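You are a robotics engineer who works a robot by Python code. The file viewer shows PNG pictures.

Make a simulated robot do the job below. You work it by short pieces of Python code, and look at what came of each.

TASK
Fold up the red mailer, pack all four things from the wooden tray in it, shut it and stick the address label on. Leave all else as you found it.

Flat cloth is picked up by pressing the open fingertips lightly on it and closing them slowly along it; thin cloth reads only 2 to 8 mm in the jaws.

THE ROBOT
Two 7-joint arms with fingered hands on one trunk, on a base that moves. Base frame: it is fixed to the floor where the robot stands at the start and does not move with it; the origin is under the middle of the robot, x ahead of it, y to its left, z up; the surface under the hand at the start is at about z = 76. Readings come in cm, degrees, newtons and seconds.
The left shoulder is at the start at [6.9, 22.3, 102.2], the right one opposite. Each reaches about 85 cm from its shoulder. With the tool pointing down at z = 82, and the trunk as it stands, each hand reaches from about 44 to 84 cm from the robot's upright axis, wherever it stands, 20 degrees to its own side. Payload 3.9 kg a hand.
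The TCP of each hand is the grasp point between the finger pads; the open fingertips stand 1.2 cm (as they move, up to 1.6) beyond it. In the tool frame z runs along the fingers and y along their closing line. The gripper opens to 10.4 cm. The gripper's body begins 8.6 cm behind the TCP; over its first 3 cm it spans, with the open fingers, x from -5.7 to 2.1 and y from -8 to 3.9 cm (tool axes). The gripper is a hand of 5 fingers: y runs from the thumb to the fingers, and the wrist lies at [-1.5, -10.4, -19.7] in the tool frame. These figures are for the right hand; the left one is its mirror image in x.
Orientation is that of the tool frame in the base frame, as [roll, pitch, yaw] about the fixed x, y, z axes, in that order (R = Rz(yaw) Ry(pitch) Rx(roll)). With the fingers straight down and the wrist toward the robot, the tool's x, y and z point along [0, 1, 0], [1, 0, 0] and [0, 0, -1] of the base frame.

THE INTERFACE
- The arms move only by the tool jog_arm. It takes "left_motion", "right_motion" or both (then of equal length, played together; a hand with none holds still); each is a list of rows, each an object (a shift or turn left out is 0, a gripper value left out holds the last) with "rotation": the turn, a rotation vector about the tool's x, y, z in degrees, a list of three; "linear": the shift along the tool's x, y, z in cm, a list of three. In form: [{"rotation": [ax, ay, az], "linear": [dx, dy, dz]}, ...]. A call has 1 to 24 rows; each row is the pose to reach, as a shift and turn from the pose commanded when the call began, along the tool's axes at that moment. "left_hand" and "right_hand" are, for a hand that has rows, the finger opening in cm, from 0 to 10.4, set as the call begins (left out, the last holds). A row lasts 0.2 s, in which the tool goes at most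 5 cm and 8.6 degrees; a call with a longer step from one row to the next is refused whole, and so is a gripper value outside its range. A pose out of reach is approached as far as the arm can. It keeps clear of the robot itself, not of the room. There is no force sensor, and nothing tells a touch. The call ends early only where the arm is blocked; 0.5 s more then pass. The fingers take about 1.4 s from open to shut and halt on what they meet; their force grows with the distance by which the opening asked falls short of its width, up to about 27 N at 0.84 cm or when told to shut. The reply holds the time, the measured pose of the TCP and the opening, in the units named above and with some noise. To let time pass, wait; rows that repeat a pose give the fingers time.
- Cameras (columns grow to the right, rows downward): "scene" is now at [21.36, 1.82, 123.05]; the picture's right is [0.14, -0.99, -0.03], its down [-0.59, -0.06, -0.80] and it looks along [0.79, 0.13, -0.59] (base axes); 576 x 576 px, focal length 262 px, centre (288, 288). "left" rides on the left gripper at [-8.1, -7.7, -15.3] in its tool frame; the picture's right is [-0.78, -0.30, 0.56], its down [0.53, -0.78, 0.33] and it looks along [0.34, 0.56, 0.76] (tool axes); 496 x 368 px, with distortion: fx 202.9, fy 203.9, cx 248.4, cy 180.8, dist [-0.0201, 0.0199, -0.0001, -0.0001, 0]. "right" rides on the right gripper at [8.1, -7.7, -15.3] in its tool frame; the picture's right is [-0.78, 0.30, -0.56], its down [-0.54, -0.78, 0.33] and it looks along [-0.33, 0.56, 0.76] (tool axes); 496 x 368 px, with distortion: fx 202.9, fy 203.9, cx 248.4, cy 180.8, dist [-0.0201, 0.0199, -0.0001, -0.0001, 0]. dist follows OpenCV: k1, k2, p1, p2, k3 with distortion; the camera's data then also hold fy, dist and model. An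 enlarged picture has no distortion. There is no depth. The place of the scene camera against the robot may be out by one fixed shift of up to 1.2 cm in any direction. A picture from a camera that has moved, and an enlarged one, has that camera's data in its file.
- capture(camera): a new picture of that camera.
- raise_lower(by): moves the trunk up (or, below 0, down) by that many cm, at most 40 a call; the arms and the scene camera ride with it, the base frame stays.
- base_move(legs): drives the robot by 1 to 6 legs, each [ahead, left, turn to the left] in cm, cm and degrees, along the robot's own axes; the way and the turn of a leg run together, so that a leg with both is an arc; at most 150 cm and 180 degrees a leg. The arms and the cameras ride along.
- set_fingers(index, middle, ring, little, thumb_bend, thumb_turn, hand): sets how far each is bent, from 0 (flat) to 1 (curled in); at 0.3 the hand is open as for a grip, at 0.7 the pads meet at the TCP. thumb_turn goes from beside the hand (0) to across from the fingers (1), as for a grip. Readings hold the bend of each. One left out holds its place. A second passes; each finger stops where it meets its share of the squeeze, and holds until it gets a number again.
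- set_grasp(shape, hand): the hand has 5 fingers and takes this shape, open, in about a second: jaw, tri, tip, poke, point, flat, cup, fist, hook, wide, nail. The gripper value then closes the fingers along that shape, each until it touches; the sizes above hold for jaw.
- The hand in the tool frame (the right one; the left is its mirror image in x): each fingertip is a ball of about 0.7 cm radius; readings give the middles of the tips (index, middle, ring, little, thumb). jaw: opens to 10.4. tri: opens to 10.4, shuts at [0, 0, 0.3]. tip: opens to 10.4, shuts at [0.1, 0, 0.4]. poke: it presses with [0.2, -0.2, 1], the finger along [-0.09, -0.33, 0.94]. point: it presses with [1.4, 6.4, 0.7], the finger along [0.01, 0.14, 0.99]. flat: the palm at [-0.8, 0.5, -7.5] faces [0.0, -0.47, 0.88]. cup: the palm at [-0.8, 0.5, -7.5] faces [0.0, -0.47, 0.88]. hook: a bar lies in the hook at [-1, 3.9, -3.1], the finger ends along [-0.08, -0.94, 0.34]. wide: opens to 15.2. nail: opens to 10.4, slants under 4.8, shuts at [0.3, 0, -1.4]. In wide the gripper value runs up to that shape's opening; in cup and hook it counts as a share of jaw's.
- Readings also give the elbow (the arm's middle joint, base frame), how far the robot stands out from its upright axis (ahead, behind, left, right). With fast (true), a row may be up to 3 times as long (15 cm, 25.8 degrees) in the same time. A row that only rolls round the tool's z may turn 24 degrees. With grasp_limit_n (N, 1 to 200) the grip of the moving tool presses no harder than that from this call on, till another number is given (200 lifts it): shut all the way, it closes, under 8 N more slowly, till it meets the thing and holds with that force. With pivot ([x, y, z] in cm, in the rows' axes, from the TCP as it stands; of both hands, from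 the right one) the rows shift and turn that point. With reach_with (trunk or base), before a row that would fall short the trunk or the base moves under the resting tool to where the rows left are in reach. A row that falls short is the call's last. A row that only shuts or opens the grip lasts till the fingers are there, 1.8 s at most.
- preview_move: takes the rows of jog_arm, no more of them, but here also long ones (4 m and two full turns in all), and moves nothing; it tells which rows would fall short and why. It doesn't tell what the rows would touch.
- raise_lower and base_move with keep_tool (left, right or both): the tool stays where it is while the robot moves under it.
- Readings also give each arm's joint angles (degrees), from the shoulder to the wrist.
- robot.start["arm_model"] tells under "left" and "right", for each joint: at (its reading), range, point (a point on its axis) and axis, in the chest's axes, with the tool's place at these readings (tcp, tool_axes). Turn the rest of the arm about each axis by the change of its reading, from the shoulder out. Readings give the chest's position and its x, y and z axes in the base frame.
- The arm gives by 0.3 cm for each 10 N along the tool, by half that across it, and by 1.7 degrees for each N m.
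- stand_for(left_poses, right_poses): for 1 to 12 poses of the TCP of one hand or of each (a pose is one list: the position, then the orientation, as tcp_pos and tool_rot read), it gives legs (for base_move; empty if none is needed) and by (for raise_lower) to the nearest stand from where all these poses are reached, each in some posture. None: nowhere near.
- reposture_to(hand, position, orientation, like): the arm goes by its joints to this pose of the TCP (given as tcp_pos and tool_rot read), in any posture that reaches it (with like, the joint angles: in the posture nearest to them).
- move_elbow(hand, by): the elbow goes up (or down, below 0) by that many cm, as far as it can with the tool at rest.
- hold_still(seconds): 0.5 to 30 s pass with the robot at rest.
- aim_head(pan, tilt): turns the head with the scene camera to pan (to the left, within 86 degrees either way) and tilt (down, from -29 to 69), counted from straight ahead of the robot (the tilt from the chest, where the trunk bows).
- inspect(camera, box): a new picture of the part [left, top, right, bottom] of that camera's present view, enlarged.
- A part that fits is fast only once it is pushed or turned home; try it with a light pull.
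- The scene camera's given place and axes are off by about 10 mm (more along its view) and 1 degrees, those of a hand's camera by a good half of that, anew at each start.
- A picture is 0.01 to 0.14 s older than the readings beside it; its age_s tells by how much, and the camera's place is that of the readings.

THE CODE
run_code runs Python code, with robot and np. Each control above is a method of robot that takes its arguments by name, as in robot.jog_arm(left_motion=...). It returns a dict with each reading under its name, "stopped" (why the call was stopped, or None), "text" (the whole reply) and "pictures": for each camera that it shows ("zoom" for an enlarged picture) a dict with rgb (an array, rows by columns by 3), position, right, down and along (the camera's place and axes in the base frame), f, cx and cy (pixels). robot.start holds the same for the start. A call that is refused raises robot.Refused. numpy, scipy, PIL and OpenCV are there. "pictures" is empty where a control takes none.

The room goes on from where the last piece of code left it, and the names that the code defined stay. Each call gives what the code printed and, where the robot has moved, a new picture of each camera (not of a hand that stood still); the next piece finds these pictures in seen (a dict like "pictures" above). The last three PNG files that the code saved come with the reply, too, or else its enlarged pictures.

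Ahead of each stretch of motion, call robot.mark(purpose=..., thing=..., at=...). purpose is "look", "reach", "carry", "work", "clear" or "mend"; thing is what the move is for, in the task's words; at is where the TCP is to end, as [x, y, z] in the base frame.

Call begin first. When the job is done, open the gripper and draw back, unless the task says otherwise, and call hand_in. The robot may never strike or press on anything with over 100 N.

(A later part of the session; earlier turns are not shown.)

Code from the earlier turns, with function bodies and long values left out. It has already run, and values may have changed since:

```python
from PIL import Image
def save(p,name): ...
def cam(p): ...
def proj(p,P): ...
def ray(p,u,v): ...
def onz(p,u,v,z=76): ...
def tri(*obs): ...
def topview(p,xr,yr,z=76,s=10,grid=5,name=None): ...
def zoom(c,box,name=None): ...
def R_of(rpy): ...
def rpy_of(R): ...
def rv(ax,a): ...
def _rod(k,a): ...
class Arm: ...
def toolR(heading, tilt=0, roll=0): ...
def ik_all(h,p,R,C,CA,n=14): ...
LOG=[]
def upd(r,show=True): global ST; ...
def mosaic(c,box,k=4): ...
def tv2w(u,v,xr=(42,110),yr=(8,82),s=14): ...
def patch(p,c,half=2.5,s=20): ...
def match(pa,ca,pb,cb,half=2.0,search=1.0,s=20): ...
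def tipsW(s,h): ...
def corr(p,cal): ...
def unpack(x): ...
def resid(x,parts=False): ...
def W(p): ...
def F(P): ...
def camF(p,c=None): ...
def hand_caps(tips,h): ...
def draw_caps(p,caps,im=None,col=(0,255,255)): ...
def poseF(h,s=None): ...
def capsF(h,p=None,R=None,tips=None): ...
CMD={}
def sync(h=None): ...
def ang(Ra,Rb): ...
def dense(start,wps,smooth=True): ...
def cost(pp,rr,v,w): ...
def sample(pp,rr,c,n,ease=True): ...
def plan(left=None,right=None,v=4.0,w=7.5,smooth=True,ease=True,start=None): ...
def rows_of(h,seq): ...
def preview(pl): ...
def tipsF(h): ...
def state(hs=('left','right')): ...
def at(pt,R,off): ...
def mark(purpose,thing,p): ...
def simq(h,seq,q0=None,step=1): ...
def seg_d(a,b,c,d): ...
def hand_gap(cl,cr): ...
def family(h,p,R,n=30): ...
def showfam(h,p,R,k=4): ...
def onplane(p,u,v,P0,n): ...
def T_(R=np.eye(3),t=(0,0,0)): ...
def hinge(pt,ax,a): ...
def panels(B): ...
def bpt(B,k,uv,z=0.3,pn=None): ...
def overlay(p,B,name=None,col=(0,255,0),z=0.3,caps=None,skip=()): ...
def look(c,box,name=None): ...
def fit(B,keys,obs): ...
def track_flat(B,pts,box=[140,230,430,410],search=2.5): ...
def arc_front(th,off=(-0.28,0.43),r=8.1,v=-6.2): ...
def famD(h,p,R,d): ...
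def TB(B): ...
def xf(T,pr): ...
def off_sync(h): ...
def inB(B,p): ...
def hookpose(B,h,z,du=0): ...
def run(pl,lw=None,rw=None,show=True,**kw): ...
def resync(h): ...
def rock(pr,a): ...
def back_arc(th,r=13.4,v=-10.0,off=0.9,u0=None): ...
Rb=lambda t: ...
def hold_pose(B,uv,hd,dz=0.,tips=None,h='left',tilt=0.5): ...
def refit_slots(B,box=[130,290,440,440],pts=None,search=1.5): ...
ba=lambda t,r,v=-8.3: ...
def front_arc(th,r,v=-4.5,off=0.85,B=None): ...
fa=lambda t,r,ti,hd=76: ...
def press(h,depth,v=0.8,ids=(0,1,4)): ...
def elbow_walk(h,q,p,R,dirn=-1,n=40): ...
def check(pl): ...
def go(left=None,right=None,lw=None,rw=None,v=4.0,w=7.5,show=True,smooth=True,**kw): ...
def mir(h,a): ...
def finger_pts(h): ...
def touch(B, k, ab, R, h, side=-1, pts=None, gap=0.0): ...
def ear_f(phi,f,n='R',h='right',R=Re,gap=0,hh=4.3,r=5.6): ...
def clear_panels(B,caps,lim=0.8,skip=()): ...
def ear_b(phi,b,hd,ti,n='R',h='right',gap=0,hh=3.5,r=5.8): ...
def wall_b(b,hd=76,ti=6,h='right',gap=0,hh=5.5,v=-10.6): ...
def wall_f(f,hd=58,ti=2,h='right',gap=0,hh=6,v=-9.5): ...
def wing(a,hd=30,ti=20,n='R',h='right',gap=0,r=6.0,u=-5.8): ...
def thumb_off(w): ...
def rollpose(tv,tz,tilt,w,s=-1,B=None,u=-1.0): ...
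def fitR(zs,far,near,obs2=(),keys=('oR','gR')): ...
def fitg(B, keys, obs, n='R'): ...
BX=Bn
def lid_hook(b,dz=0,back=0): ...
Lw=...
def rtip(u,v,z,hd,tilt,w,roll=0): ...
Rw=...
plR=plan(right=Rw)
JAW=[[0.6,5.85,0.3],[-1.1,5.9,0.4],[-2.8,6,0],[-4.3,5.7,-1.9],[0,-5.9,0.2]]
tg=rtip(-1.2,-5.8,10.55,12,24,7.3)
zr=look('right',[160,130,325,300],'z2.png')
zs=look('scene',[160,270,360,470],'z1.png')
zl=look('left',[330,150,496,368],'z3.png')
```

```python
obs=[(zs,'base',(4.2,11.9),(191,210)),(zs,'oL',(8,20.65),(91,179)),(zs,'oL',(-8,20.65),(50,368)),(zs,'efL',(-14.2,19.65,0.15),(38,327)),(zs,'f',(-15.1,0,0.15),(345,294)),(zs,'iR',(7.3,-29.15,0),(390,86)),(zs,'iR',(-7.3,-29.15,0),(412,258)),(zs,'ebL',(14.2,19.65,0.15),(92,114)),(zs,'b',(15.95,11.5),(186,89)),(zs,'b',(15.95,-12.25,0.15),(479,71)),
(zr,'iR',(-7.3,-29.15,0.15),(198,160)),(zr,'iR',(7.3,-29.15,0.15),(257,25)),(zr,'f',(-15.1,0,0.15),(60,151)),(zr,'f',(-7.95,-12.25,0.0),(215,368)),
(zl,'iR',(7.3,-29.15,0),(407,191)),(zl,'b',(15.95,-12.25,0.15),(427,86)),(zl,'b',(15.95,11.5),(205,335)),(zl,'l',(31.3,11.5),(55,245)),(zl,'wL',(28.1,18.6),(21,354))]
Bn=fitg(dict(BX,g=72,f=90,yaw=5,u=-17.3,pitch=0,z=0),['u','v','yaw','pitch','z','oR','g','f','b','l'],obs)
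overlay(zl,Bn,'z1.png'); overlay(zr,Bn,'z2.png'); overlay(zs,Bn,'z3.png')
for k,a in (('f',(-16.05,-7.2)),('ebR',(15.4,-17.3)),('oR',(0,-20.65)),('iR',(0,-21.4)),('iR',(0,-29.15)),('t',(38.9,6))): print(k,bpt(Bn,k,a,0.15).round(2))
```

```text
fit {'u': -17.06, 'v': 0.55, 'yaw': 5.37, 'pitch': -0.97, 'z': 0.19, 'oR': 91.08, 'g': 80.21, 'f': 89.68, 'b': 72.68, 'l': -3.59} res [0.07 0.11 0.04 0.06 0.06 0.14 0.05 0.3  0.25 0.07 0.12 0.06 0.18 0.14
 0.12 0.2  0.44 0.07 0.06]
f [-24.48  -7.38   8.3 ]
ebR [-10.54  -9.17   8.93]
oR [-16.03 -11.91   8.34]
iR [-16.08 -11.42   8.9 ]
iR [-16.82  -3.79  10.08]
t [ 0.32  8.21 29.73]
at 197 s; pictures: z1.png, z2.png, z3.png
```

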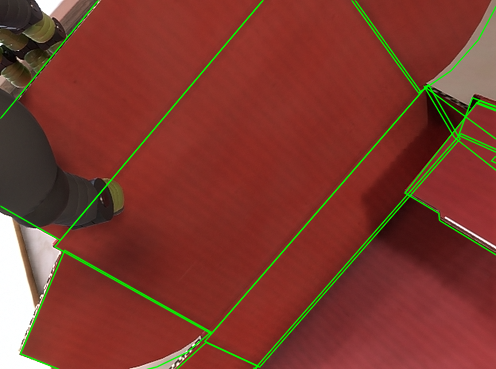

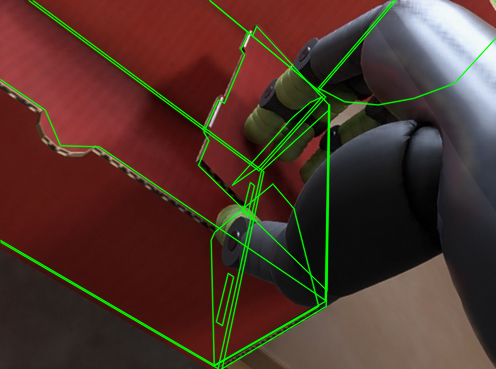

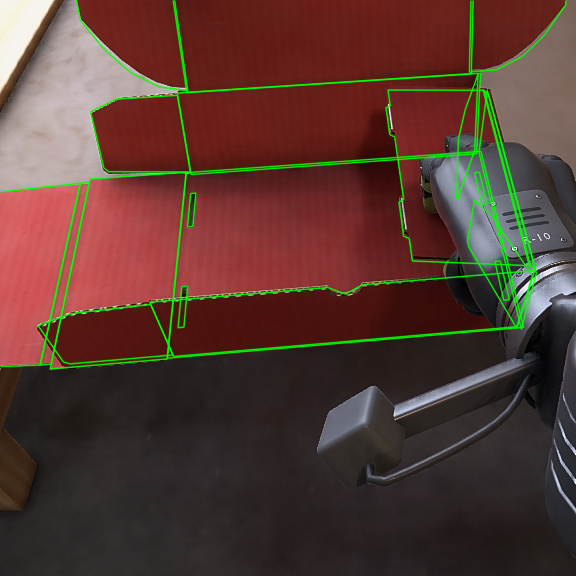

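```python
BX=dict(Bn,pitch=0,z=0)
wp=[lid_hook(b) for b in (72,80,88,93)]
mark('work','red mailer back wall',wp[-1][0]); go(left=wp,v=1.6)
zs=look('scene',[170,170,440,440]); overlay(zs,dict(BX,b=90,l=2),'z1.png')
def rtip(u,v,z,hd,tilt,w,roll=0):
    return at(inB(BX,[u,v,z]),toolR(hd,tilt,roll),[0.6,w/2+0.68,0.35])
P1=rtip(-0.4,-6.3,10.3,12,21,8)
print(P1[0],CMD['right'][0]); zoom('right',[160,130,325,300],'z2.png');
```

```text
left t 199.6 F [-14.21   7.41  28.8 ] err [-0.08  0.01 -0.16] 0.3 deg w 7.2 q [74.6, 28.0, -40.5, 113.7, 46.4, -98.4, 38.7] elbowF [-34.  34.  26.]
   tipsF [[-10.47, 5.52, 29.33], [-9.92, 7.11, 29.3], [-9.44, 8.66, 29.54], [-9.26, 10.18, 30.83], [-18.13, 8.67, 27.64]] tool [[-0.61, 4.17, 0.33], [1.07, 4.18, 0.37], [2.69, 4.2, 0.13], [4.2, 4.17, -1.19], [-0.03, -4.26, 0.28]]
[-21.14026688  -7.28115012   8.94959115] [-22.89230458  -7.0389722    9.10857125]
at 200 s; pictures: scene, left, z1.png, z2.png
```

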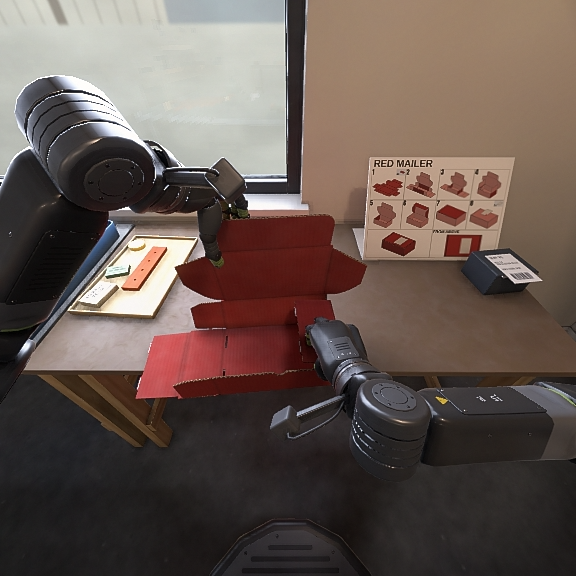

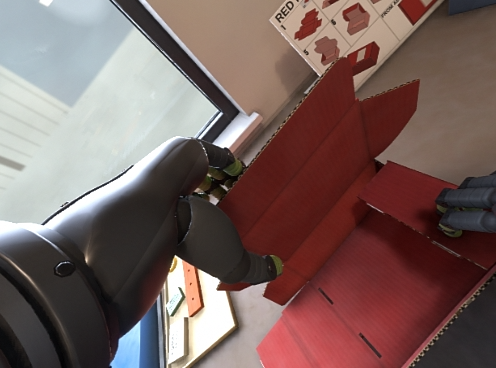

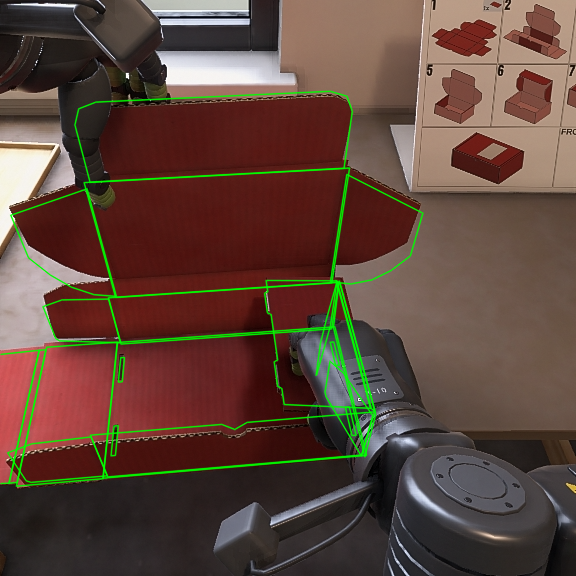

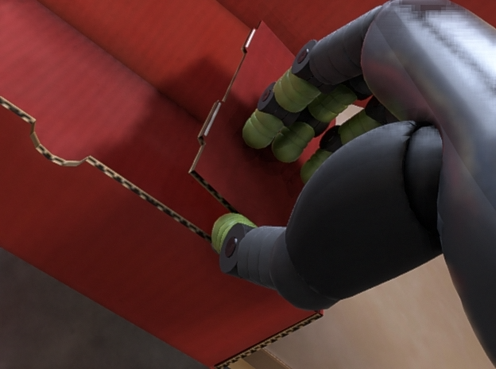

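```python
Pa=rtip(-1.5,-6.3,11.6,12,26,8); Pb=rtip(-1.3,-6.3,11.4,12,28,8)
mark('mend','red mailer front wall',Pb[0]); go(right=[Pa,Pb],rw=8,v=0.25,w=1)
zs=look('scene',[170,170,440,440],'z1.png'); zr=look('right',[130,110,325,300],'z2.png'); zl=look('left',[270,110,496,340],'z3.png'); state(['left'])
```

```text
right t 201.9 F [-21.94  -7.08  10.5 ] err [-0.1   0.25  0.98] 0.6 deg w 6.89 q [63.2, 36.9, -84.3, 133.7, -1.9, -86.0, 80.1] elbowF [-39. -43.  20.]
   tipsF [[-18.04, -5.64, 12.2], [-18.01, -7.42, 11.95], [-18.03, -9.13, 12.23], [-18.29, -10.57, 13.37], [-25.45, -7.84, 8.3]] tool [[0.59, 4.44, 0.39], [-1.15, 4.02, 0.44], [-2.82, 3.82, 0.02], [-4.17, 3.85, -1.26], [-0.02, -4.2, 0.3]]
left t 201.9 F [-14.28   7.43  28.84] err [-0.14  0.03 -0.12] 0.5 deg w 7.19 q [74.4, 28.0, -40.5, 113.7, 46.5, -98.4, 38.6] elbowF [-34.  34.  26.]
   tipsF [[-10.53, 5.54, 29.36], [-9.99, 7.13, 29.33], [-9.5, 8.67, 29.57], [-9.3, 10.08, 30.95], [-18.19, 8.7, 27.69]] tool [[-0.61, 4.17, 0.33], [1.07, 4.18, 0.37], [2.69, 4.2, 0.13], [4.09, 4.24, -1.27], [-0.03, -4.26, 0.28]]
at 202 s; pictures: scene, right, z1.png, z2.png, z3.png
```

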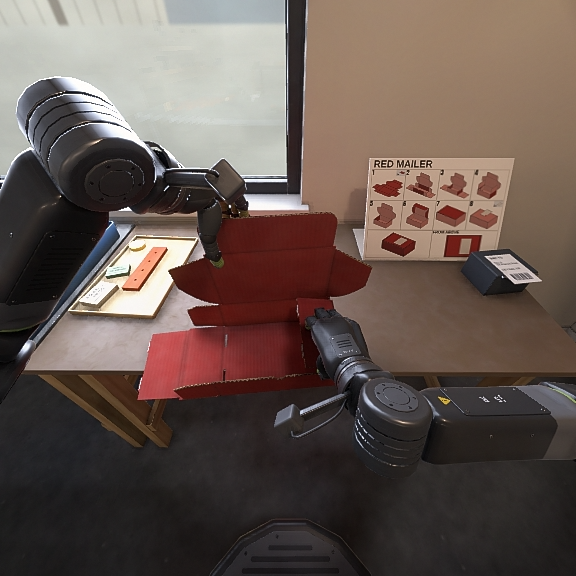

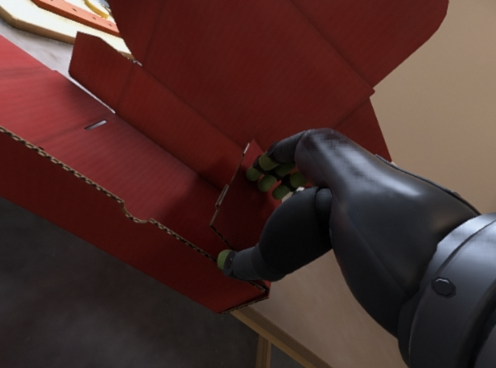

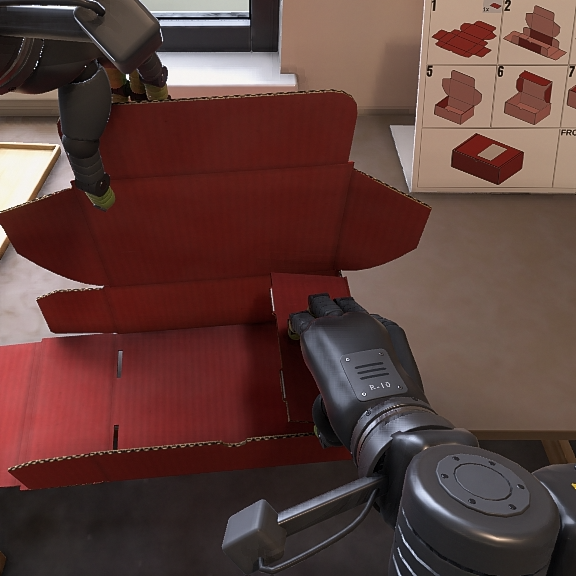

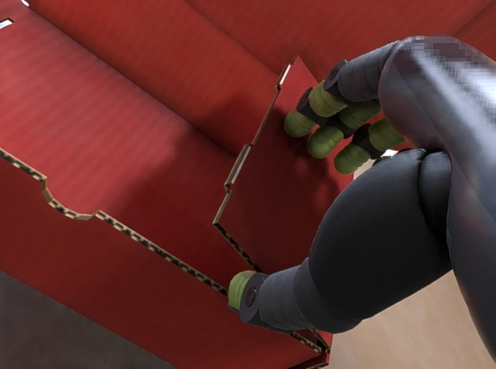

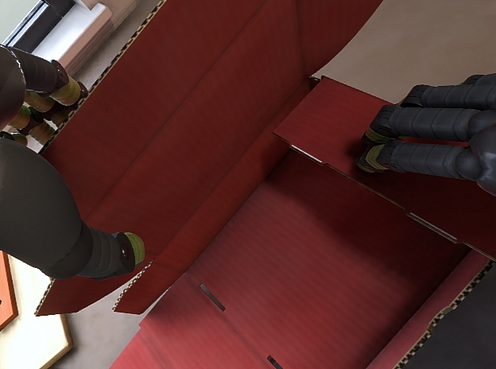

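```python
obs=[(zs,'base',(4.2,11.9),(120,364)),(zs,'oL',(8,20.65),(43,338)),(zs,'oL',(-8,20.65),(20,489)),(zs,'efL',(-14.2,19.65,0.15),(8,469)),(zs,'f',(-15.1,0,0.15),(232,445)),(zs,'iR',(7.3,-29.15,0),(271,273)),(zs,'iR',(-7.3,-29.15,0),(289,421)),(zs,'ebL',(14.2,19.65,0.15),(37,299)),(zs,'b',(15.95,11.5),(104,285)),(zs,'l',(31.3,-11.5),(353,163)),(zs,'wR',(28.1,-18.6),(431,208)),
(zr,'iR',(-7.3,-29.15,0.15),(214,223)),(zr,'iR',(7.3,-29.15,0.15),(299,55)),(zr,'f',(-15.1,0,0.15),(66,214)),
(zl,'iR',(7.3,-29.15,0),(275,133)),(zl,'ebL',(14.2,19.65,0.15),(114,309)),(zl,'wL',(28.1,18.6),(36,314)),(zl,'base',(4.2,11.9),(213,297))]
Bn=fitg(dict(BX,g=72,f=90,pitch=-8,z=0.5,b=80,l=5),['u','v','yaw','pitch','z','oR','g','f','b','l'],obs)
overlay(zs,Bn,'z3.png')
for k,a in (('f',(-16.05,-7.6)),('base',(-7.95,-7.6)),('base',(7.95,0)),('iR',(0,-21.4)),('iR',(0,-29.15)),('t',(38.9,6))): print(k,bpt(Bn,k,a,0.15).round(2))
```

```text
fit {'u': -17.11, 'v': 0.67, 'yaw': 5.63, 'pitch': -11.28, 'z': 0.53, 'oR': 93.8, 'g': 63.65, 'f': 93.94, 'b': 81.54, 'l': 4.41} res [0.22 0.34 0.19 0.06 0.25 0.12 0.1  0.23 0.64 0.21 0.2  0.18 0.07 0.08
 0.18 0.28 0.23 0.22]
f [-25.18  -7.76   7.16]
base [-24.15  -7.66  -0.88]
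base [-9.38  1.43  2.23]
iR [-17.67 -11.12   9.1 ]
iR [-18.95  -4.06  12.02]
t [-13.24   7.08  32.99]
at 202 s; pictures: z3.png
```

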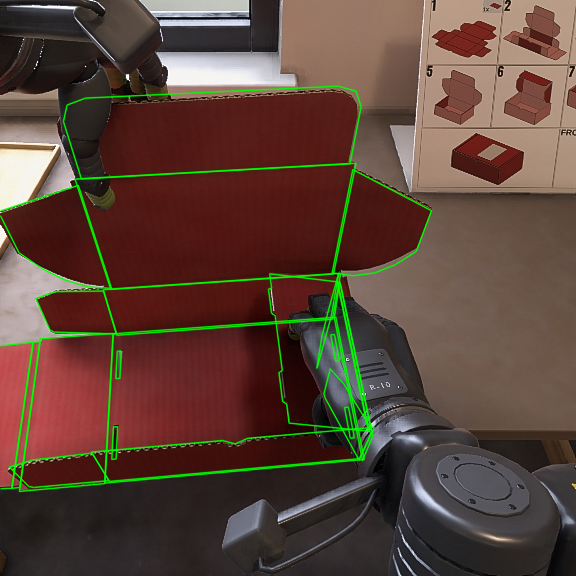

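```python
def rtipF(u,v,z,hd,tilt,w,roll=0): return at([u,v,z],toolR(hd,tilt,roll),[0.6,w/2+0.68,0.35])
pL,RL=CMD['left']
Q1=rtipF(-16.9,-5.7,11.6,12,10,10.4); Q2=rtipF(-16.9,-5.7,11.2,12,5,10.4)
mark('mend','red mailer',Q2[0])
go(right=[(CMD['right'][0]+[0,0,1.4],toolR(12,22))],left=[(pL+[3,0,0],RL)],v=1.0,show=False)
go(right=[Q1,Q2],left=[(pL+[10.5,0,-1.0],RL)],rw=10.4,v=1.5,w=3)
zs=look('scene',[170,170,440,440],'z1.png'); zr=look('right',[130,110,325,300],'z2.png'); zl=look('left',[270,110,496,340],'z3.png')
```

```text
left t 205.8 F [-3.64  7.25 27.74] err [ 0.   -0.15 -0.22] 0.5 deg w 7.19 q [77.8, 22.1, -42.7, 89.7, 43.4, -85.5, 26.2] elbowF [-33.  31.  27.]
   tipsF [[0.11, 5.36, 28.26], [0.65, 6.95, 28.23], [1.14, 8.49, 28.47], [1.35, 9.9, 29.85], [-7.55, 8.52, 26.59]] tool [[-0.61, 4.17, 0.33], [1.07, 4.18, 0.37], [2.69, 4.2, 0.13], [4.09, 4.24, -1.27], [-0.03, -4.26, 0.28]]
right t 205.8 F [-22.32  -7.43  11.25] err [0.22 0.08 0.21] 0.4 deg w 10.12 q [71.1, 33.4, -74.4, 127.2, 33.4, -92.0, 72.0] elbowF [-36. -41.  24.]
   tipsF [[-17.44, -5.84, 11.15], [-16.17, -7.29, 11.4], [-15.99, -8.98, 11.84], [-16.08, -10.59, 13.66], [-28.12, -8.63, 10.5]] tool [[0.57, 5.07, 0.55], [-1.11, 6.03, 0.39], [-2.8, 5.91, -0.06], [-4.36, 5.66, -1.9], [0.01, -5.97, 0.22]]
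at 206 s; pictures: scene, right, left, z1.png, z2.png, z3.png
```

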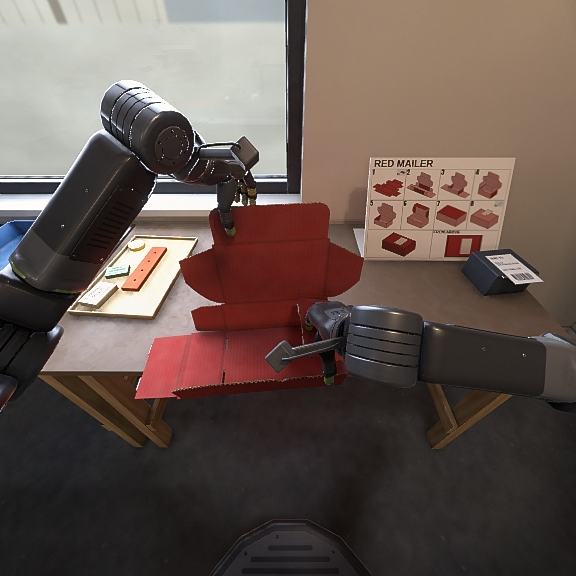

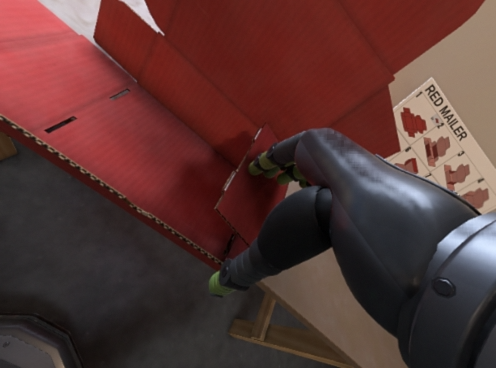

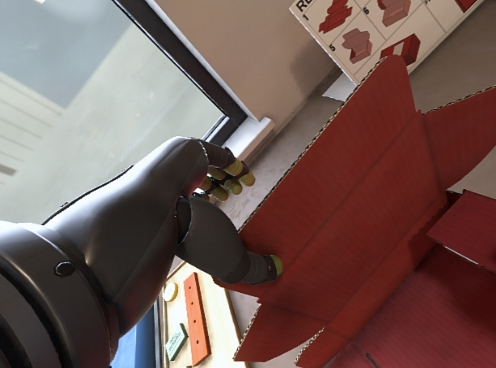

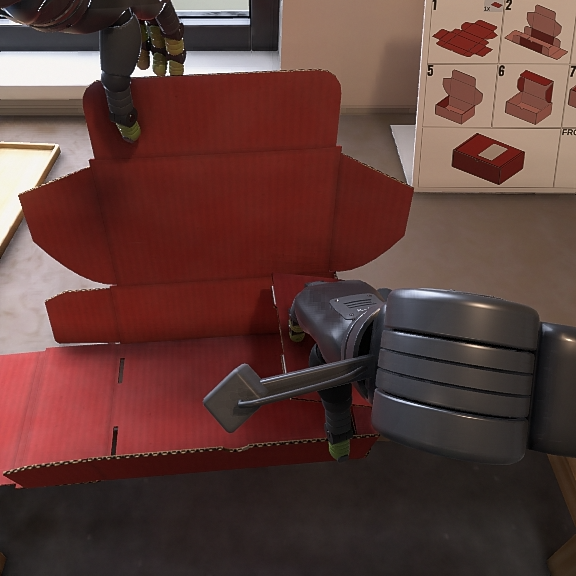

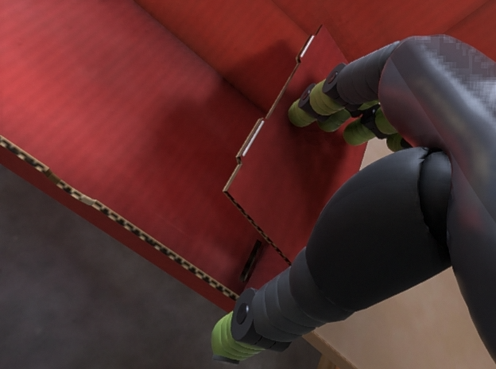

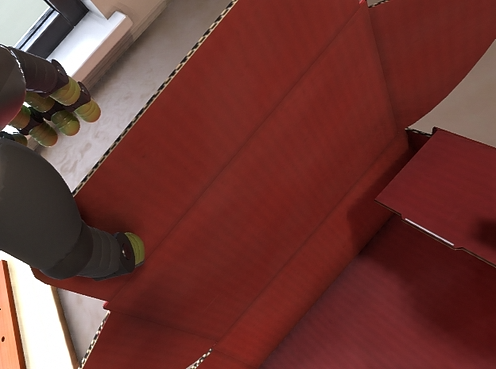

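```python
obs=[(zs,'base',(4.2,11.9),(121,370)),(zs,'oL',(8,20.65),(48,347)),(zs,'oL',(-8,20.65),(22,488)),(zs,'efL',(-14.2,19.65,0.15),(4,473)),(zs,'f',(-15.1,0,0.15),(235,451)),(zs,'iR',(7.3,-29.15,0),(273,274)),(zs,'ebL',(14.2,19.65,0.15),(46,301)),(zs,'b',(15.95,11.5),(113,285)),(zs,'l',(31.3,-11.5),(340,147)),(zs,'l',(31.3,11.5),(90,160)),(zs,'wR',(28.1,-18.6),(413,187)),(zs,'wL',(28.1,18.6),(20,194)),
(zr,'iR',(-7.3,-29.15,0.15),(224,190)),(zr,'iR',(7.3,-29.15,0.15),(323,24)),(zr,'f',(-15.1,0,0.15),(88,204)),(zr,'base',(-4.2,-11.9),(252,262)),
(zl,'iR',(7.3,-29.15,0),(375,200)),(zl,'b',(15.95,-12.25,0.15),(406,130)),(zl,'l',(31.3,11.5),(104,307)),(zl,'oR',(8,-20.65,0.15),(434,128))]
Bn=fitg(dict(BX,g=66,f=76,pitch=0,z=0,b=74,l=8),['u','v','yaw','oR','g','f','b','l'],obs); BX=Bn
overlay(zs,Bn,'z3.png')
for k,a in (('f',(-16.05,-8)),('ebR',(15.4,-17.3)),('iR',(0,-21.4)),('iR',(0,-29.15)),('t',(38.9,6))): print(k,bpt(Bn,k,a,0.15).round(2))
print((np.linalg.inv(TB(BX))@np.c_[tipsF('right'),np.ones(5)].T).T[:,:3].round(2))
```

```text
fit {'u': -17.02, 'v': 0.44, 'yaw': 5.53, 'oR': 89.24, 'g': 75.89, 'f': 76.65, 'b': 79.3, 'l': 3.73} res [0.09 0.15 0.46 0.09 0.23 0.08 0.06 0.47 0.13 0.05 0.11 0.06 0.16 0.19
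 0.54 0.15 0.07 0.26 0.09 0.16]
f [-26.02  -8.47   8.03]
ebR [-11.29  -9.34   8.33]
iR [-15.83 -11.81   8.75]
iR [-16.56  -4.35  10.74]
t [-5.43  7.59 30.79]
[[ -1.02  -6.21  11.15]
 [  0.1   -7.78  11.4 ]
 [  0.12  -9.48  11.84]
 [ -0.13 -11.06  13.66]
 [-11.92  -7.95  10.5 ]]
at 206 s; pictures: z3.png
```

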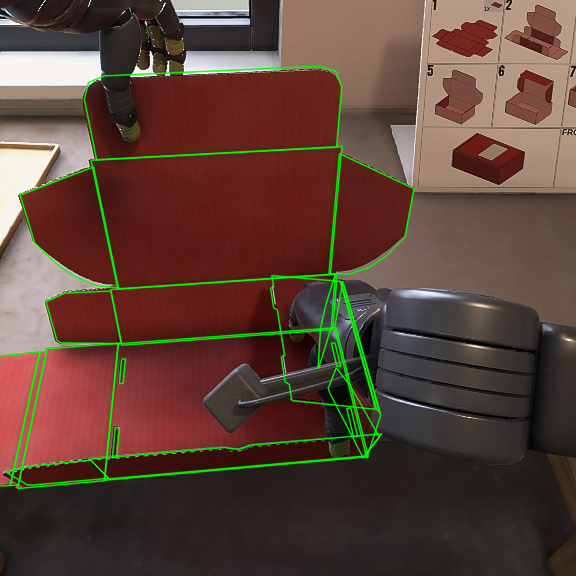

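```python
print(ST['left_bend'],ST['right_bend'])
Q3=rtipF(-17.1,-5.6,11.2,12,17,10.4); Q4=rtipF(-17.1,-5.5,11.25,12,29,10.4)
def lid_top(B,v=6.5): return bpt(B,'t',(38.9,v),0.15)
def hookB(B,back=0): return at(lid_top(B)+[1.3+back,0,-1.8],toolR(-18,12),[1.1,4.3,0.4])
mark('work','red mailer front and back walls',Q4[0])
go(right=[Q3,Q4],left=[hookB(dict(BX,b=84,l=6)),hookB(dict(BX,b=89,l=9))],v=1.2,w=3.5)
upd(robot.set_fingers(hand='right',thumb_bend=0.44),False); print(ST['right_bend']); state()
zs=look('scene',[170,170,440,440],'z1.png'); zr=look('right',[130,110,325,300],'z2.png'); zl=look('left',[270,110,496,340],'z3.png')
```

```text
[0.43, 0.43, 0.43, 0.44, 0.42, 0.99] [0.35, 0.3, 0.3, 0.31, 0.3, 0.97]
left t 209.0 F [-15.66   7.68  28.31] err [ 0.24  0.02 -0.27] 0.3 deg w 7.21 q [73.2, 29.3, -40.0, 117.8, 46.9, -100.0, 40.6] elbowF [-35.  35.  25.]
   tipsF [[-11.77, 5.82, 28.74], [-11.36, 7.4, 28.8], [-10.89, 8.94, 29.04], [-10.68, 10.35, 30.42], [-19.57, 8.94, 27.16]] tool [[-0.55, 4.27, 0.45], [1.07, 4.18, 0.37], [2.69, 4.2, 0.13], [4.09, 4.24, -1.27], [-0.03, -4.26, 0.28]]
right t 209.0 F [-21.88  -7.1    8.79] err [0.29 0.09 0.08] 0.3 deg w 10.13 q [60.7, 37.2, -86.6, 132.7, -7.8, -84.7, 81.8] elbowF [-40. -42.  19.]
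   tipsF [[-17.43, -5.77, 10.8], [-16.31, -7.08, 11.38], [-16.28, -8.8, 11.71], [-17.06, -10.55, 13.2], [-26.89, -8.13, 5.69]] tool [[0.4, 5.02, 0.49], [-1.11, 6.03, 0.39], [-2.8, 5.91, -0.06], [-4.36, 5.66, -1.9], [0.01, -5.97, 0.22]]
[0.38, 0.3, 0.3, 0.31, 0.5, 0.98]
left t 210.3 F [-15.66   7.69  28.32] err [ 0.24  0.03 -0.26] 0.3 deg w 7.17 q [73.2, 29.3, -40.0, 117.8, 46.9, -100.0, 40.6] elbowF [-35.  35.  25.]
   tipsF [[-11.93, 5.91, 28.73], [-11.36, 7.41, 28.81], [-10.89, 8.95, 29.05], [-10.68, 10.36, 30.43], [-19.57, 8.95, 27.17]] tool [[-0.53, 4.1, 0.43], [1.07, 4.18, 0.37], [2.69, 4.2, 0.13], [4.09, 4.24, -1.27], [-0.03, -4.26, 0.28]]
right t 210.3 F [-21.86  -7.08   8.83] err [0.31 0.11 0.12] 0.3 deg w 6.73 q [60.8, 37.2, -86.5, 132.7, -7.7, -84.7, 81.8] elbowF [-40. -42.  19.]
   tipsF [[-17.73, -5.58, 10.44], [-16.29, -7.06, 11.41], [-16.26, -8.78, 11.74], [-17.03, -10.53, 13.23], [-24.98, -7.47, 6.89]] tool [[0.63, 4.59, 0.7], [-1.11, 6.03, 0.39], [-2.8, 5.91, -0.06], [-4.36, 5.66, -1.9], [0.25, -3.68, 0.17]]
at 210 s; pictures: scene, right, left, z1.png, z2.png, z3.png
```

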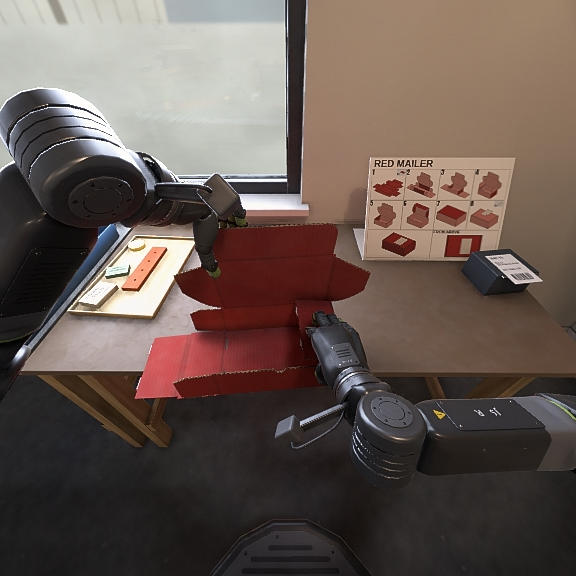

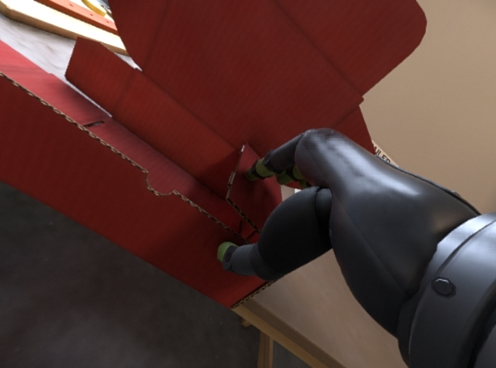

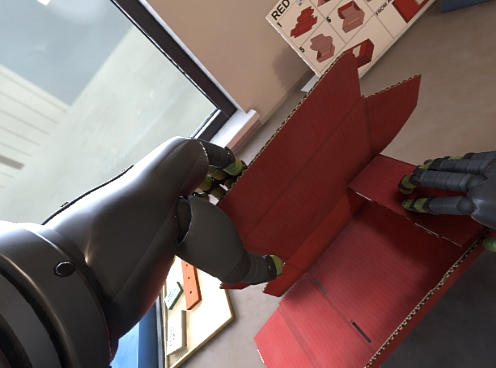

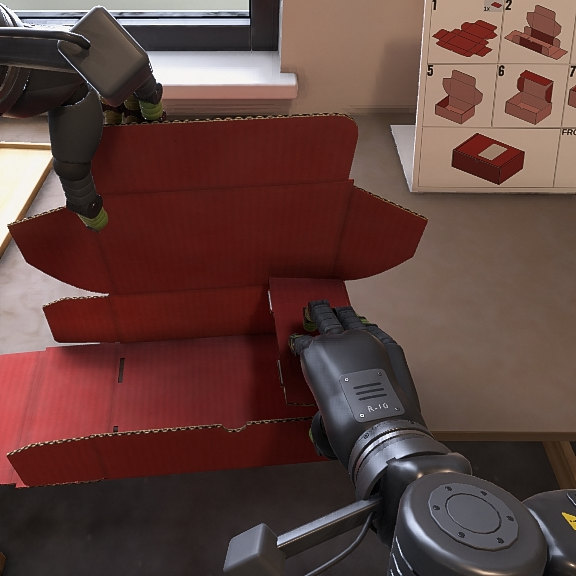

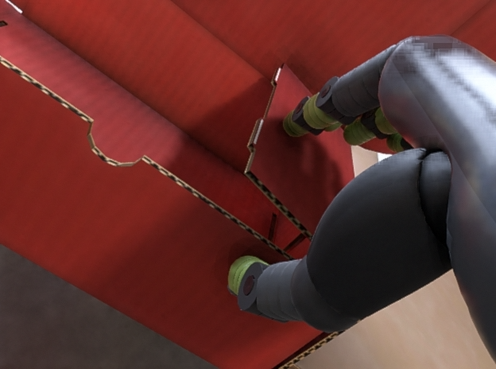

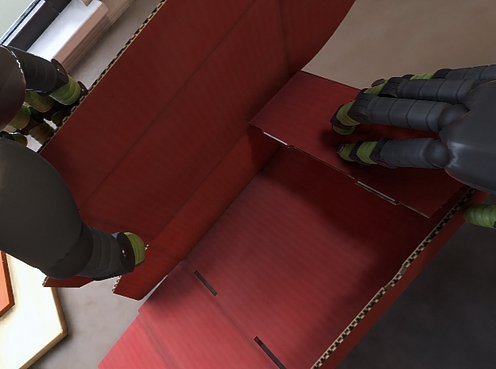

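```python
print(BX)
state()
```

```text
{'u': -17.02, 'v': 0.44, 'yaw': 5.53, 'b': 79.3, 'l': 3.73, 'wR': 24.17, 'f': 76.65, 'wL': -0.14, 'ebL': -7.34, 'ebR': 112.92, 'efR': 108.22, 'oR': 89.24, 'sR': 37.945, 'iR': 37.945, 'pitch': 0, 'z': 0}
left t 210.3 F [-15.66   7.69  28.32] err [ 0.24  0.03 -0.26] 0.3 deg w 7.17 q [73.2, 29.3, -40.0, 117.8, 46.9, -100.0, 40.6] elbowF [-35.  35.  25.]
   tipsF [[-11.93, 5.91, 28.73], [-11.36, 7.41, 28.81], [-10.89, 8.95, 29.05], [-10.68, 10.36, 30.43], [-19.57, 8.95, 27.17]] tool [[-0.53, 4.1, 0.43], [1.07, 4.18, 0.37], [2.69, 4.2, 0.13], [4.09, 4.24, -1.27], [-0.03, -4.26, 0.28]]
right t 210.3 F [-21.86  -7.08   8.83] err [0.31 0.11 0.12] 0.3 deg w 6.73 q [60.8, 37.2, -86.5, 132.7, -7.7, -84.7, 81.8] elbowF [-40. -42.  19.]
   tipsF [[-17.73, -5.58, 10.44], [-16.29, -7.06, 11.41], [-16.26, -8.78, 11.74], [-17.03, -10.53, 13.23], [-24.98, -7.47, 6.89]] tool [[0.63, 4.59, 0.7], [-1.11, 6.03, 0.39], [-2.8, 5.91, -0.06], [-4.36, 5.66, -1.9], [0.25, -3.68, 0.17]]
at 210 s; pictures: none, as the robot has not moved
```

```python
for c in ['scene','left','right']:
    r=robot.capture(camera=c); Image.fromarray(r['pictures'][c]['rgb']).resize((r['pictures'][c]['rgb'].shape[1]*2,r['pictures'][c]['rgb'].shape[0]*2),Image.BICUBIC).save(c+'_now.png')
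```

```text
at 210 s; pictures: scene_now.png, left_now.png, right_now.png
```

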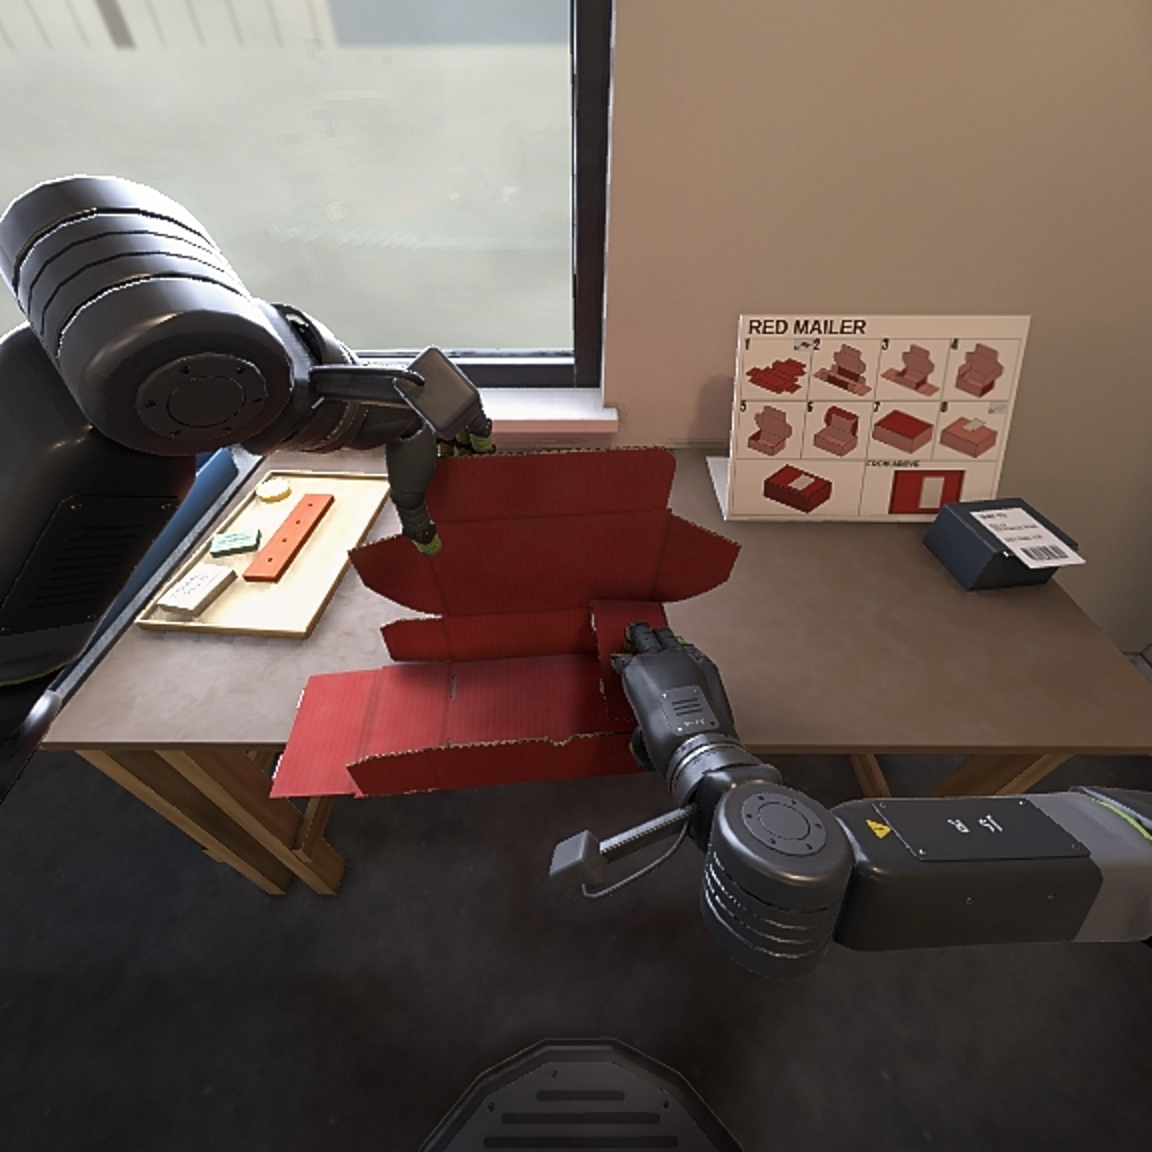

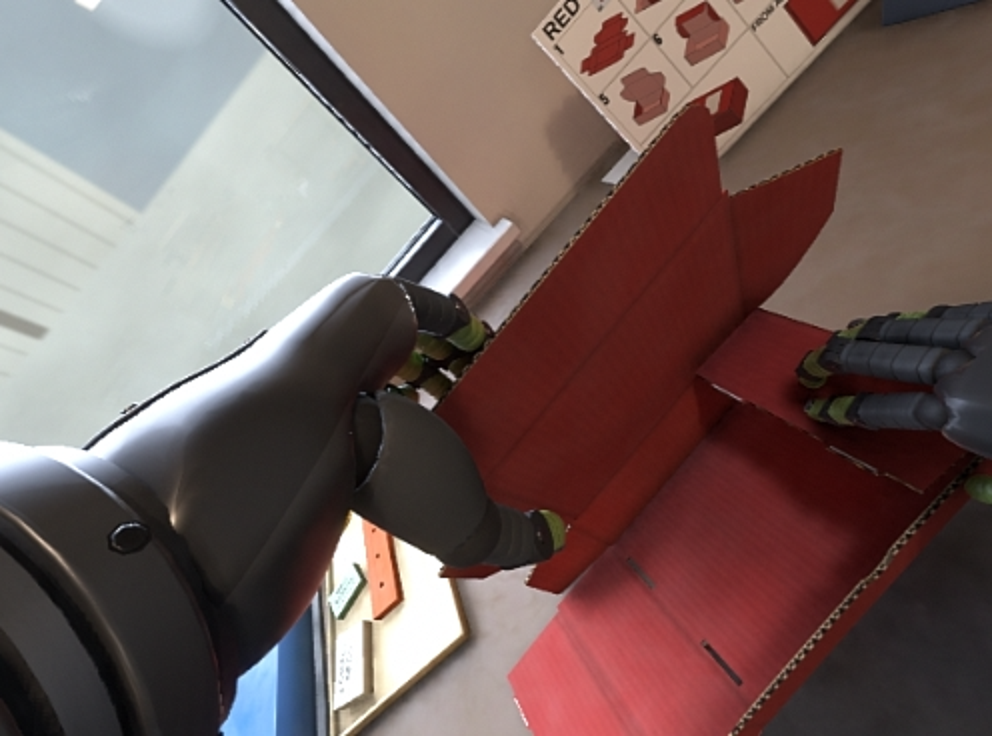

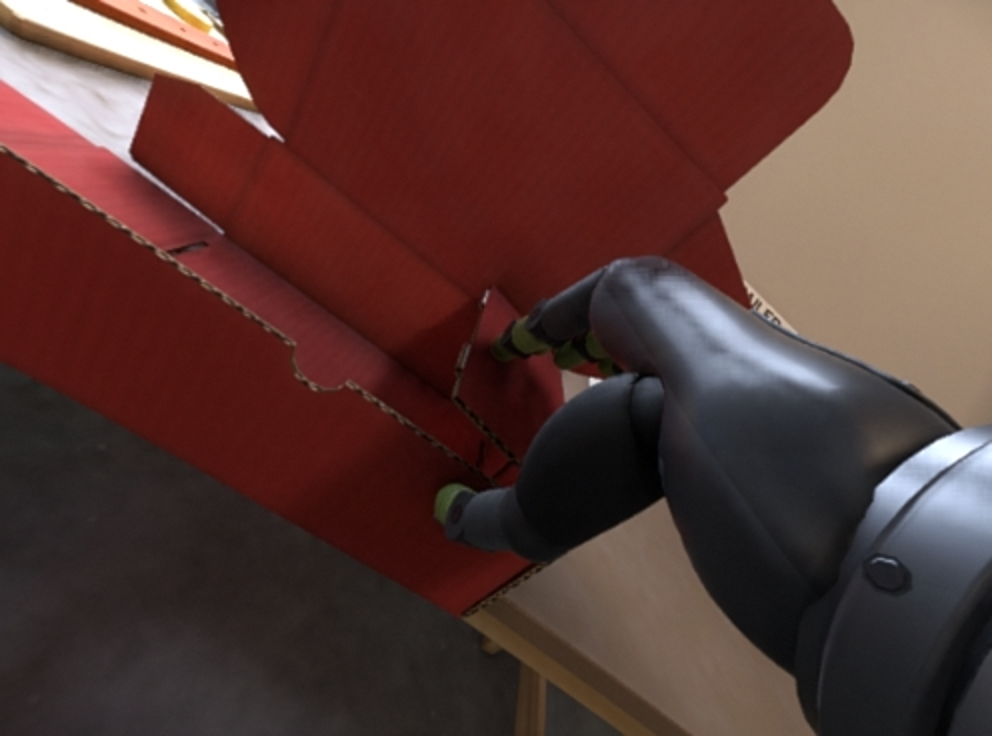

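```python
BX.update(f=90,b=88,l=9,efR=90,ebR=90,sR=40,iR=40)
ps=look('scene',[120,210,390,420]); pl_=look('left',[230,120,496,368]); pr=look('right',[60,40,330,320])
overlay(ps,BX,'a.png'); overlay(pl_,BX,'b.png'); overlay(pr,BX,'c.png'); print(ps['rgb'].shape,pl_['rgb'].shape,pr['rgb'].shape)
```

```text
(576, 576, 3) (369, 496, 3) (369, 496, 3)
at 210 s; pictures: a.png, b.png, c.png
```

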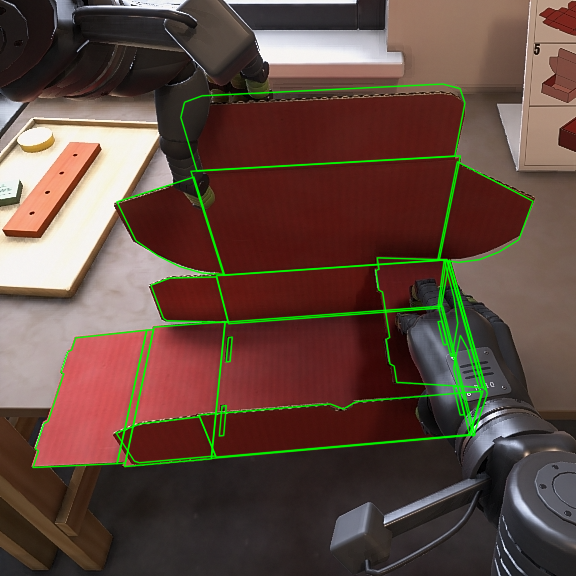

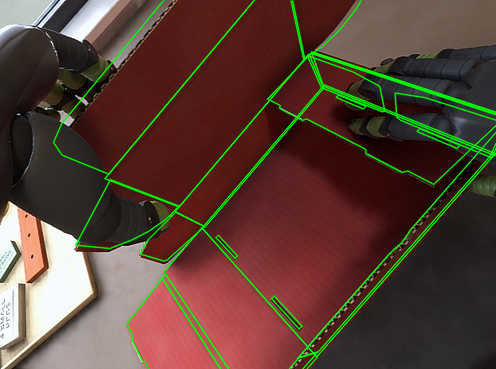

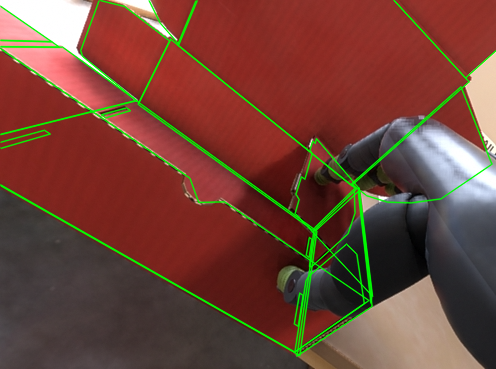

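```python
BX.update(t=8)
def toB(p,B=None):
    B=B or BX; return (np.linalg.inv(TB(B))@np.r_[p,1])[:3]
print([toB(t).round(2) for t in tipsF('right')])
p0,R0_=poseF('right'); tips=np.array(ST['right_fingertips'])
def gam_for(p,R,tips,n='R',h='right',B=None):
    B=B or BX
    for g in np.arange(60,185,1.):
        b=dict(B,**{'s'+n:g/2,'i'+n:g/2}); c=clear_panels(b,capsF(h,p,R,tips),lim=3)
        if c.get('i'+n,(9,))[0]>=0: return g,b,c
    return None,b,c
for dz,dv,ti,ro in [(0,0,29,0),(-2,-0.3,29,0),(-3.5,-0.6,29,0),(-3.5,-0.6,24,0),(-4.5,-1,29,0),(-4.5,-1,22,-10),(-4.5,-1,22,10)]:
    R=toolR(12,ti,ro); it=tipsF('right')[0]+[0,dv,dz]; p=it-R@tips[0]
    g,b,c=gam_for(p,R,tips); print(dz,dv,ti,ro,'g',g,{k:v for k,v in c.items() if v[0]<1.2},'tips',[toB(p+R@t).round(1).tolist() for t in tips])
print(len(hand_caps(tips,'right')))
for i,(a,b,r) in enumerate(hand_caps(tips,'right')): print(i,np.round(a,1),np.round(b,1),r)
```

```text
[array([-1.28, -5.92, 10.44]), array([ 1.000e-02, -7.530e+00,  1.141e+01]), array([-0.13, -9.25, 11.74]), array([ -1.07, -10.92,  13.23]), array([-8.69, -7.1 ,  6.89])]
0 0 29 0 g 84.0 {'f': (-0.3, 17), 'iR': (0.0, 6)} tips [[-1.3, -5.9, 10.4], [0.0, -7.5, 11.4], [-0.1, -9.2, 11.7], [-1.0, -10.9, 13.2], [-8.7, -7.1, 6.9]]
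-2 -0.3 29 0 g 102.0 {'f': (-0.2, 17), 'iR': (0.0, 6)} tips [[-1.3, -6.2, 8.4], [-0.0, -7.8, 9.4], [-0.1, -9.5, 9.7], [-1.1, -11.2, 11.2], [-8.7, -7.4, 4.9]]
-3.5 -0.6 29 0 g 122.0 {'f': (-0.2, 17), 'oR': (1.1, 15), 'sR': (0.5, 15), 'iR': (-0.0, 12)} tips [[-1.3, -6.5, 6.9], [-0.0, -8.1, 7.9], [-0.2, -9.8, 8.2], [-1.1, -11.5, 9.7], [-8.7, -7.7, 3.4]]
-3.5 -0.6 24 0 g 123.0 {'f': (0.1, 17), 'sR': (0.5, 15), 'iR': (-0.0, 12)} tips [[-1.3, -6.5, 6.9], [0.0, -8.1, 7.8], [-0.1, -9.8, 8.2], [-0.9, -11.5, 9.7], [-9.0, -7.8, 4.1]]
-4.5 -1 29 0 g None {'f': (-0.2, 17), 'efR': (1.0, 15), 'oR': (0.1, 15), 'sR': (-0.3, 15), 'iR': (-0.2, 15)} tips [[-1.4, -6.9, 5.9], [-0.1, -8.5, 6.9], [-0.2, -10.2, 7.2], [-1.1, -11.9, 8.7], [-8.8, -8.1, 2.4]]
-4.5 -1 22 -10 g 134.0 {'f': (0.2, 17), 'oR': (1.1, 15), 'sR': (0.5, 15), 'iR': (-0.0, 12)} tips [[-1.4, -6.9, 5.9], [0.0, -8.3, 7.1], [-0.1, -10.0, 7.7], [-0.9, -11.3, 9.6], [-9.1, -8.6, 3.4]]
-4.5 -1 22 10 g None {'f': (0.3, 17), 'efR': (0.4, 15), 'ebR': (1.1, 12), 'oR': (-0.5, 15), 'sR': (-0.7, 15), 'iR': (-0.7, 15)} tips [[-1.4, -6.9, 5.9], [0.0, -8.6, 6.5], [-0.0, -10.4, 6.5], [-0.8, -12.3, 7.8], [-9.2, -7.7, 3.3]]
18
0 [ -1.5 -10.4 -19.7] [ -1.5  -8.6 -17.3] 4.6
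1 [ -1.5  -8.6 -17.3] [ -1.5  -5.  -12.5] 3.3
2 [  8.6  -8.6 -16.5] [  8.6  -8.6 -16.5] 3.0
3 [  8.  -9. -17.] [ -1.5  -7.4 -15.7] 1.2
4 [ -0.1  -4.4 -11.7] [ 0.9  2.2 -7.6] 1.7
5 [ 0.9  2.2 -7.6] [ 0.8  4.9 -3.9] 1.0
6 [ 0.8  4.9 -3.9] [0.6 4.6 0.7] 0.8
7 [ -1.2  -4.4 -11.7] [-1.   2.4 -7.6] 1.7
8 [-1.   2.4 -7.6] [-1.1  5.5 -4.2] 1.0
9 [-1.1  5.5 -4.2] [-1.1  6.   0.4] 0.8
10 [ -2.3  -4.4 -11.7] [-2.8  2.1 -7.8] 1.7
11 [-2.8  2.1 -7.8] [-2.8  5.4 -4.6] 1.0
12 [-2.8  5.4 -4.6] [-2.8  5.9 -0.1] 0.8
13 [ -3.4  -4.4 -11.7] [-4.6  1.5 -8.2] 1.7
14 [-4.6  1.5 -8.2] [-4.5  4.6 -5.7] 1.0
15 [-4.5  4.6 -5.7] [-4.4  5.7 -1.9] 0.8
16 [  0.2  -3.6 -10. ] [ 0.2 -4.3 -4.9] 1.6
17 [ 0.2 -4.3 -4.9] [ 0.2 -3.7  0.2] 0.85
at 210 s; pictures: none, as the robot has not moved
```

```python
R=toolR(12,27,-8); it=tipsF('right')[0]+[0.1,-0.6,-4.0]; p=it-R@tips[0]
print(gam_for(p,R,tips)[::2],[toB(p+R@t).round(1).tolist() for t in tips])
mark('work','red mailer: right inner wall',p)
go(right=[(p,R)],v=0.7,w=3)
```

```text
(np.float64(121.0), {'base': (2.2, 17), 'f': (-0.2, 17), 'efR': (2.3, 12), 'ebR': (2.2, 12), 'oR': (1.5, 15), 'sR': (0.9, 15), 'iR': (-0.0, 12)}) [[-1.2, -6.5, 6.4], [0.1, -8.0, 7.6], [-0.1, -9.6, 8.2], [-1.0, -11.1, 9.9], [-8.7, -8.2, 3.2]]
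right t 212.5 F [-21.58  -7.88   5.28] err [0.19 0.02 0.2 ] 0.2 deg w 7.32 q [60.3, 35.0, -91.0, 127.9, -10.1, -86.4, 77.9] elbowF [-39. -42.  19.]
   tipsF [[-17.56, -6.16, 6.55], [-16.0, -7.47, 7.81], [-15.96, -9.12, 8.39], [-16.73, -10.64, 10.12], [-25.19, -8.82, 3.07]] tool [[0.66, 4.45, 0.73], [-1.11, 6.03, 0.39], [-2.8, 5.91, -0.06], [-4.36, 5.66, -1.9], [0.15, -4.32, 0.27]]
at 212 s; pictures: scene, right
```

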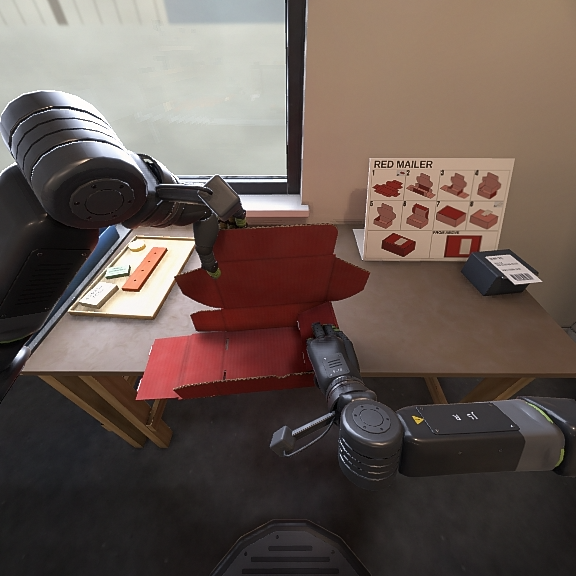

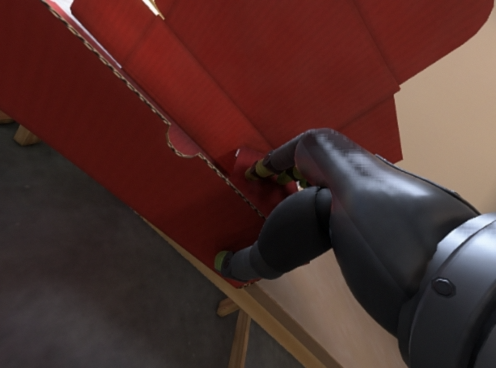

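```python
BX.update(sR=60,iR=60)
ps=look('scene',[250,280,370,400]); pl_=look('left',[330,130,496,290]); pr=look('right',[150,90,330,300])
def both(p,B,name,**k):
    a=np.clip((p['rgb']/255.)**0.7*255*1.1,0,255).astype(np.uint8); Image.fromarray(np.hstack([a,overlay(dict(p,rgb=a),B,**k)])).save(name)
both(ps,BX,'a.png'); both(pl_,BX,'b.png'); both(pr,BX,'c.png')
```

```text
at 212 s; pictures: a.png, b.png, c.png
```

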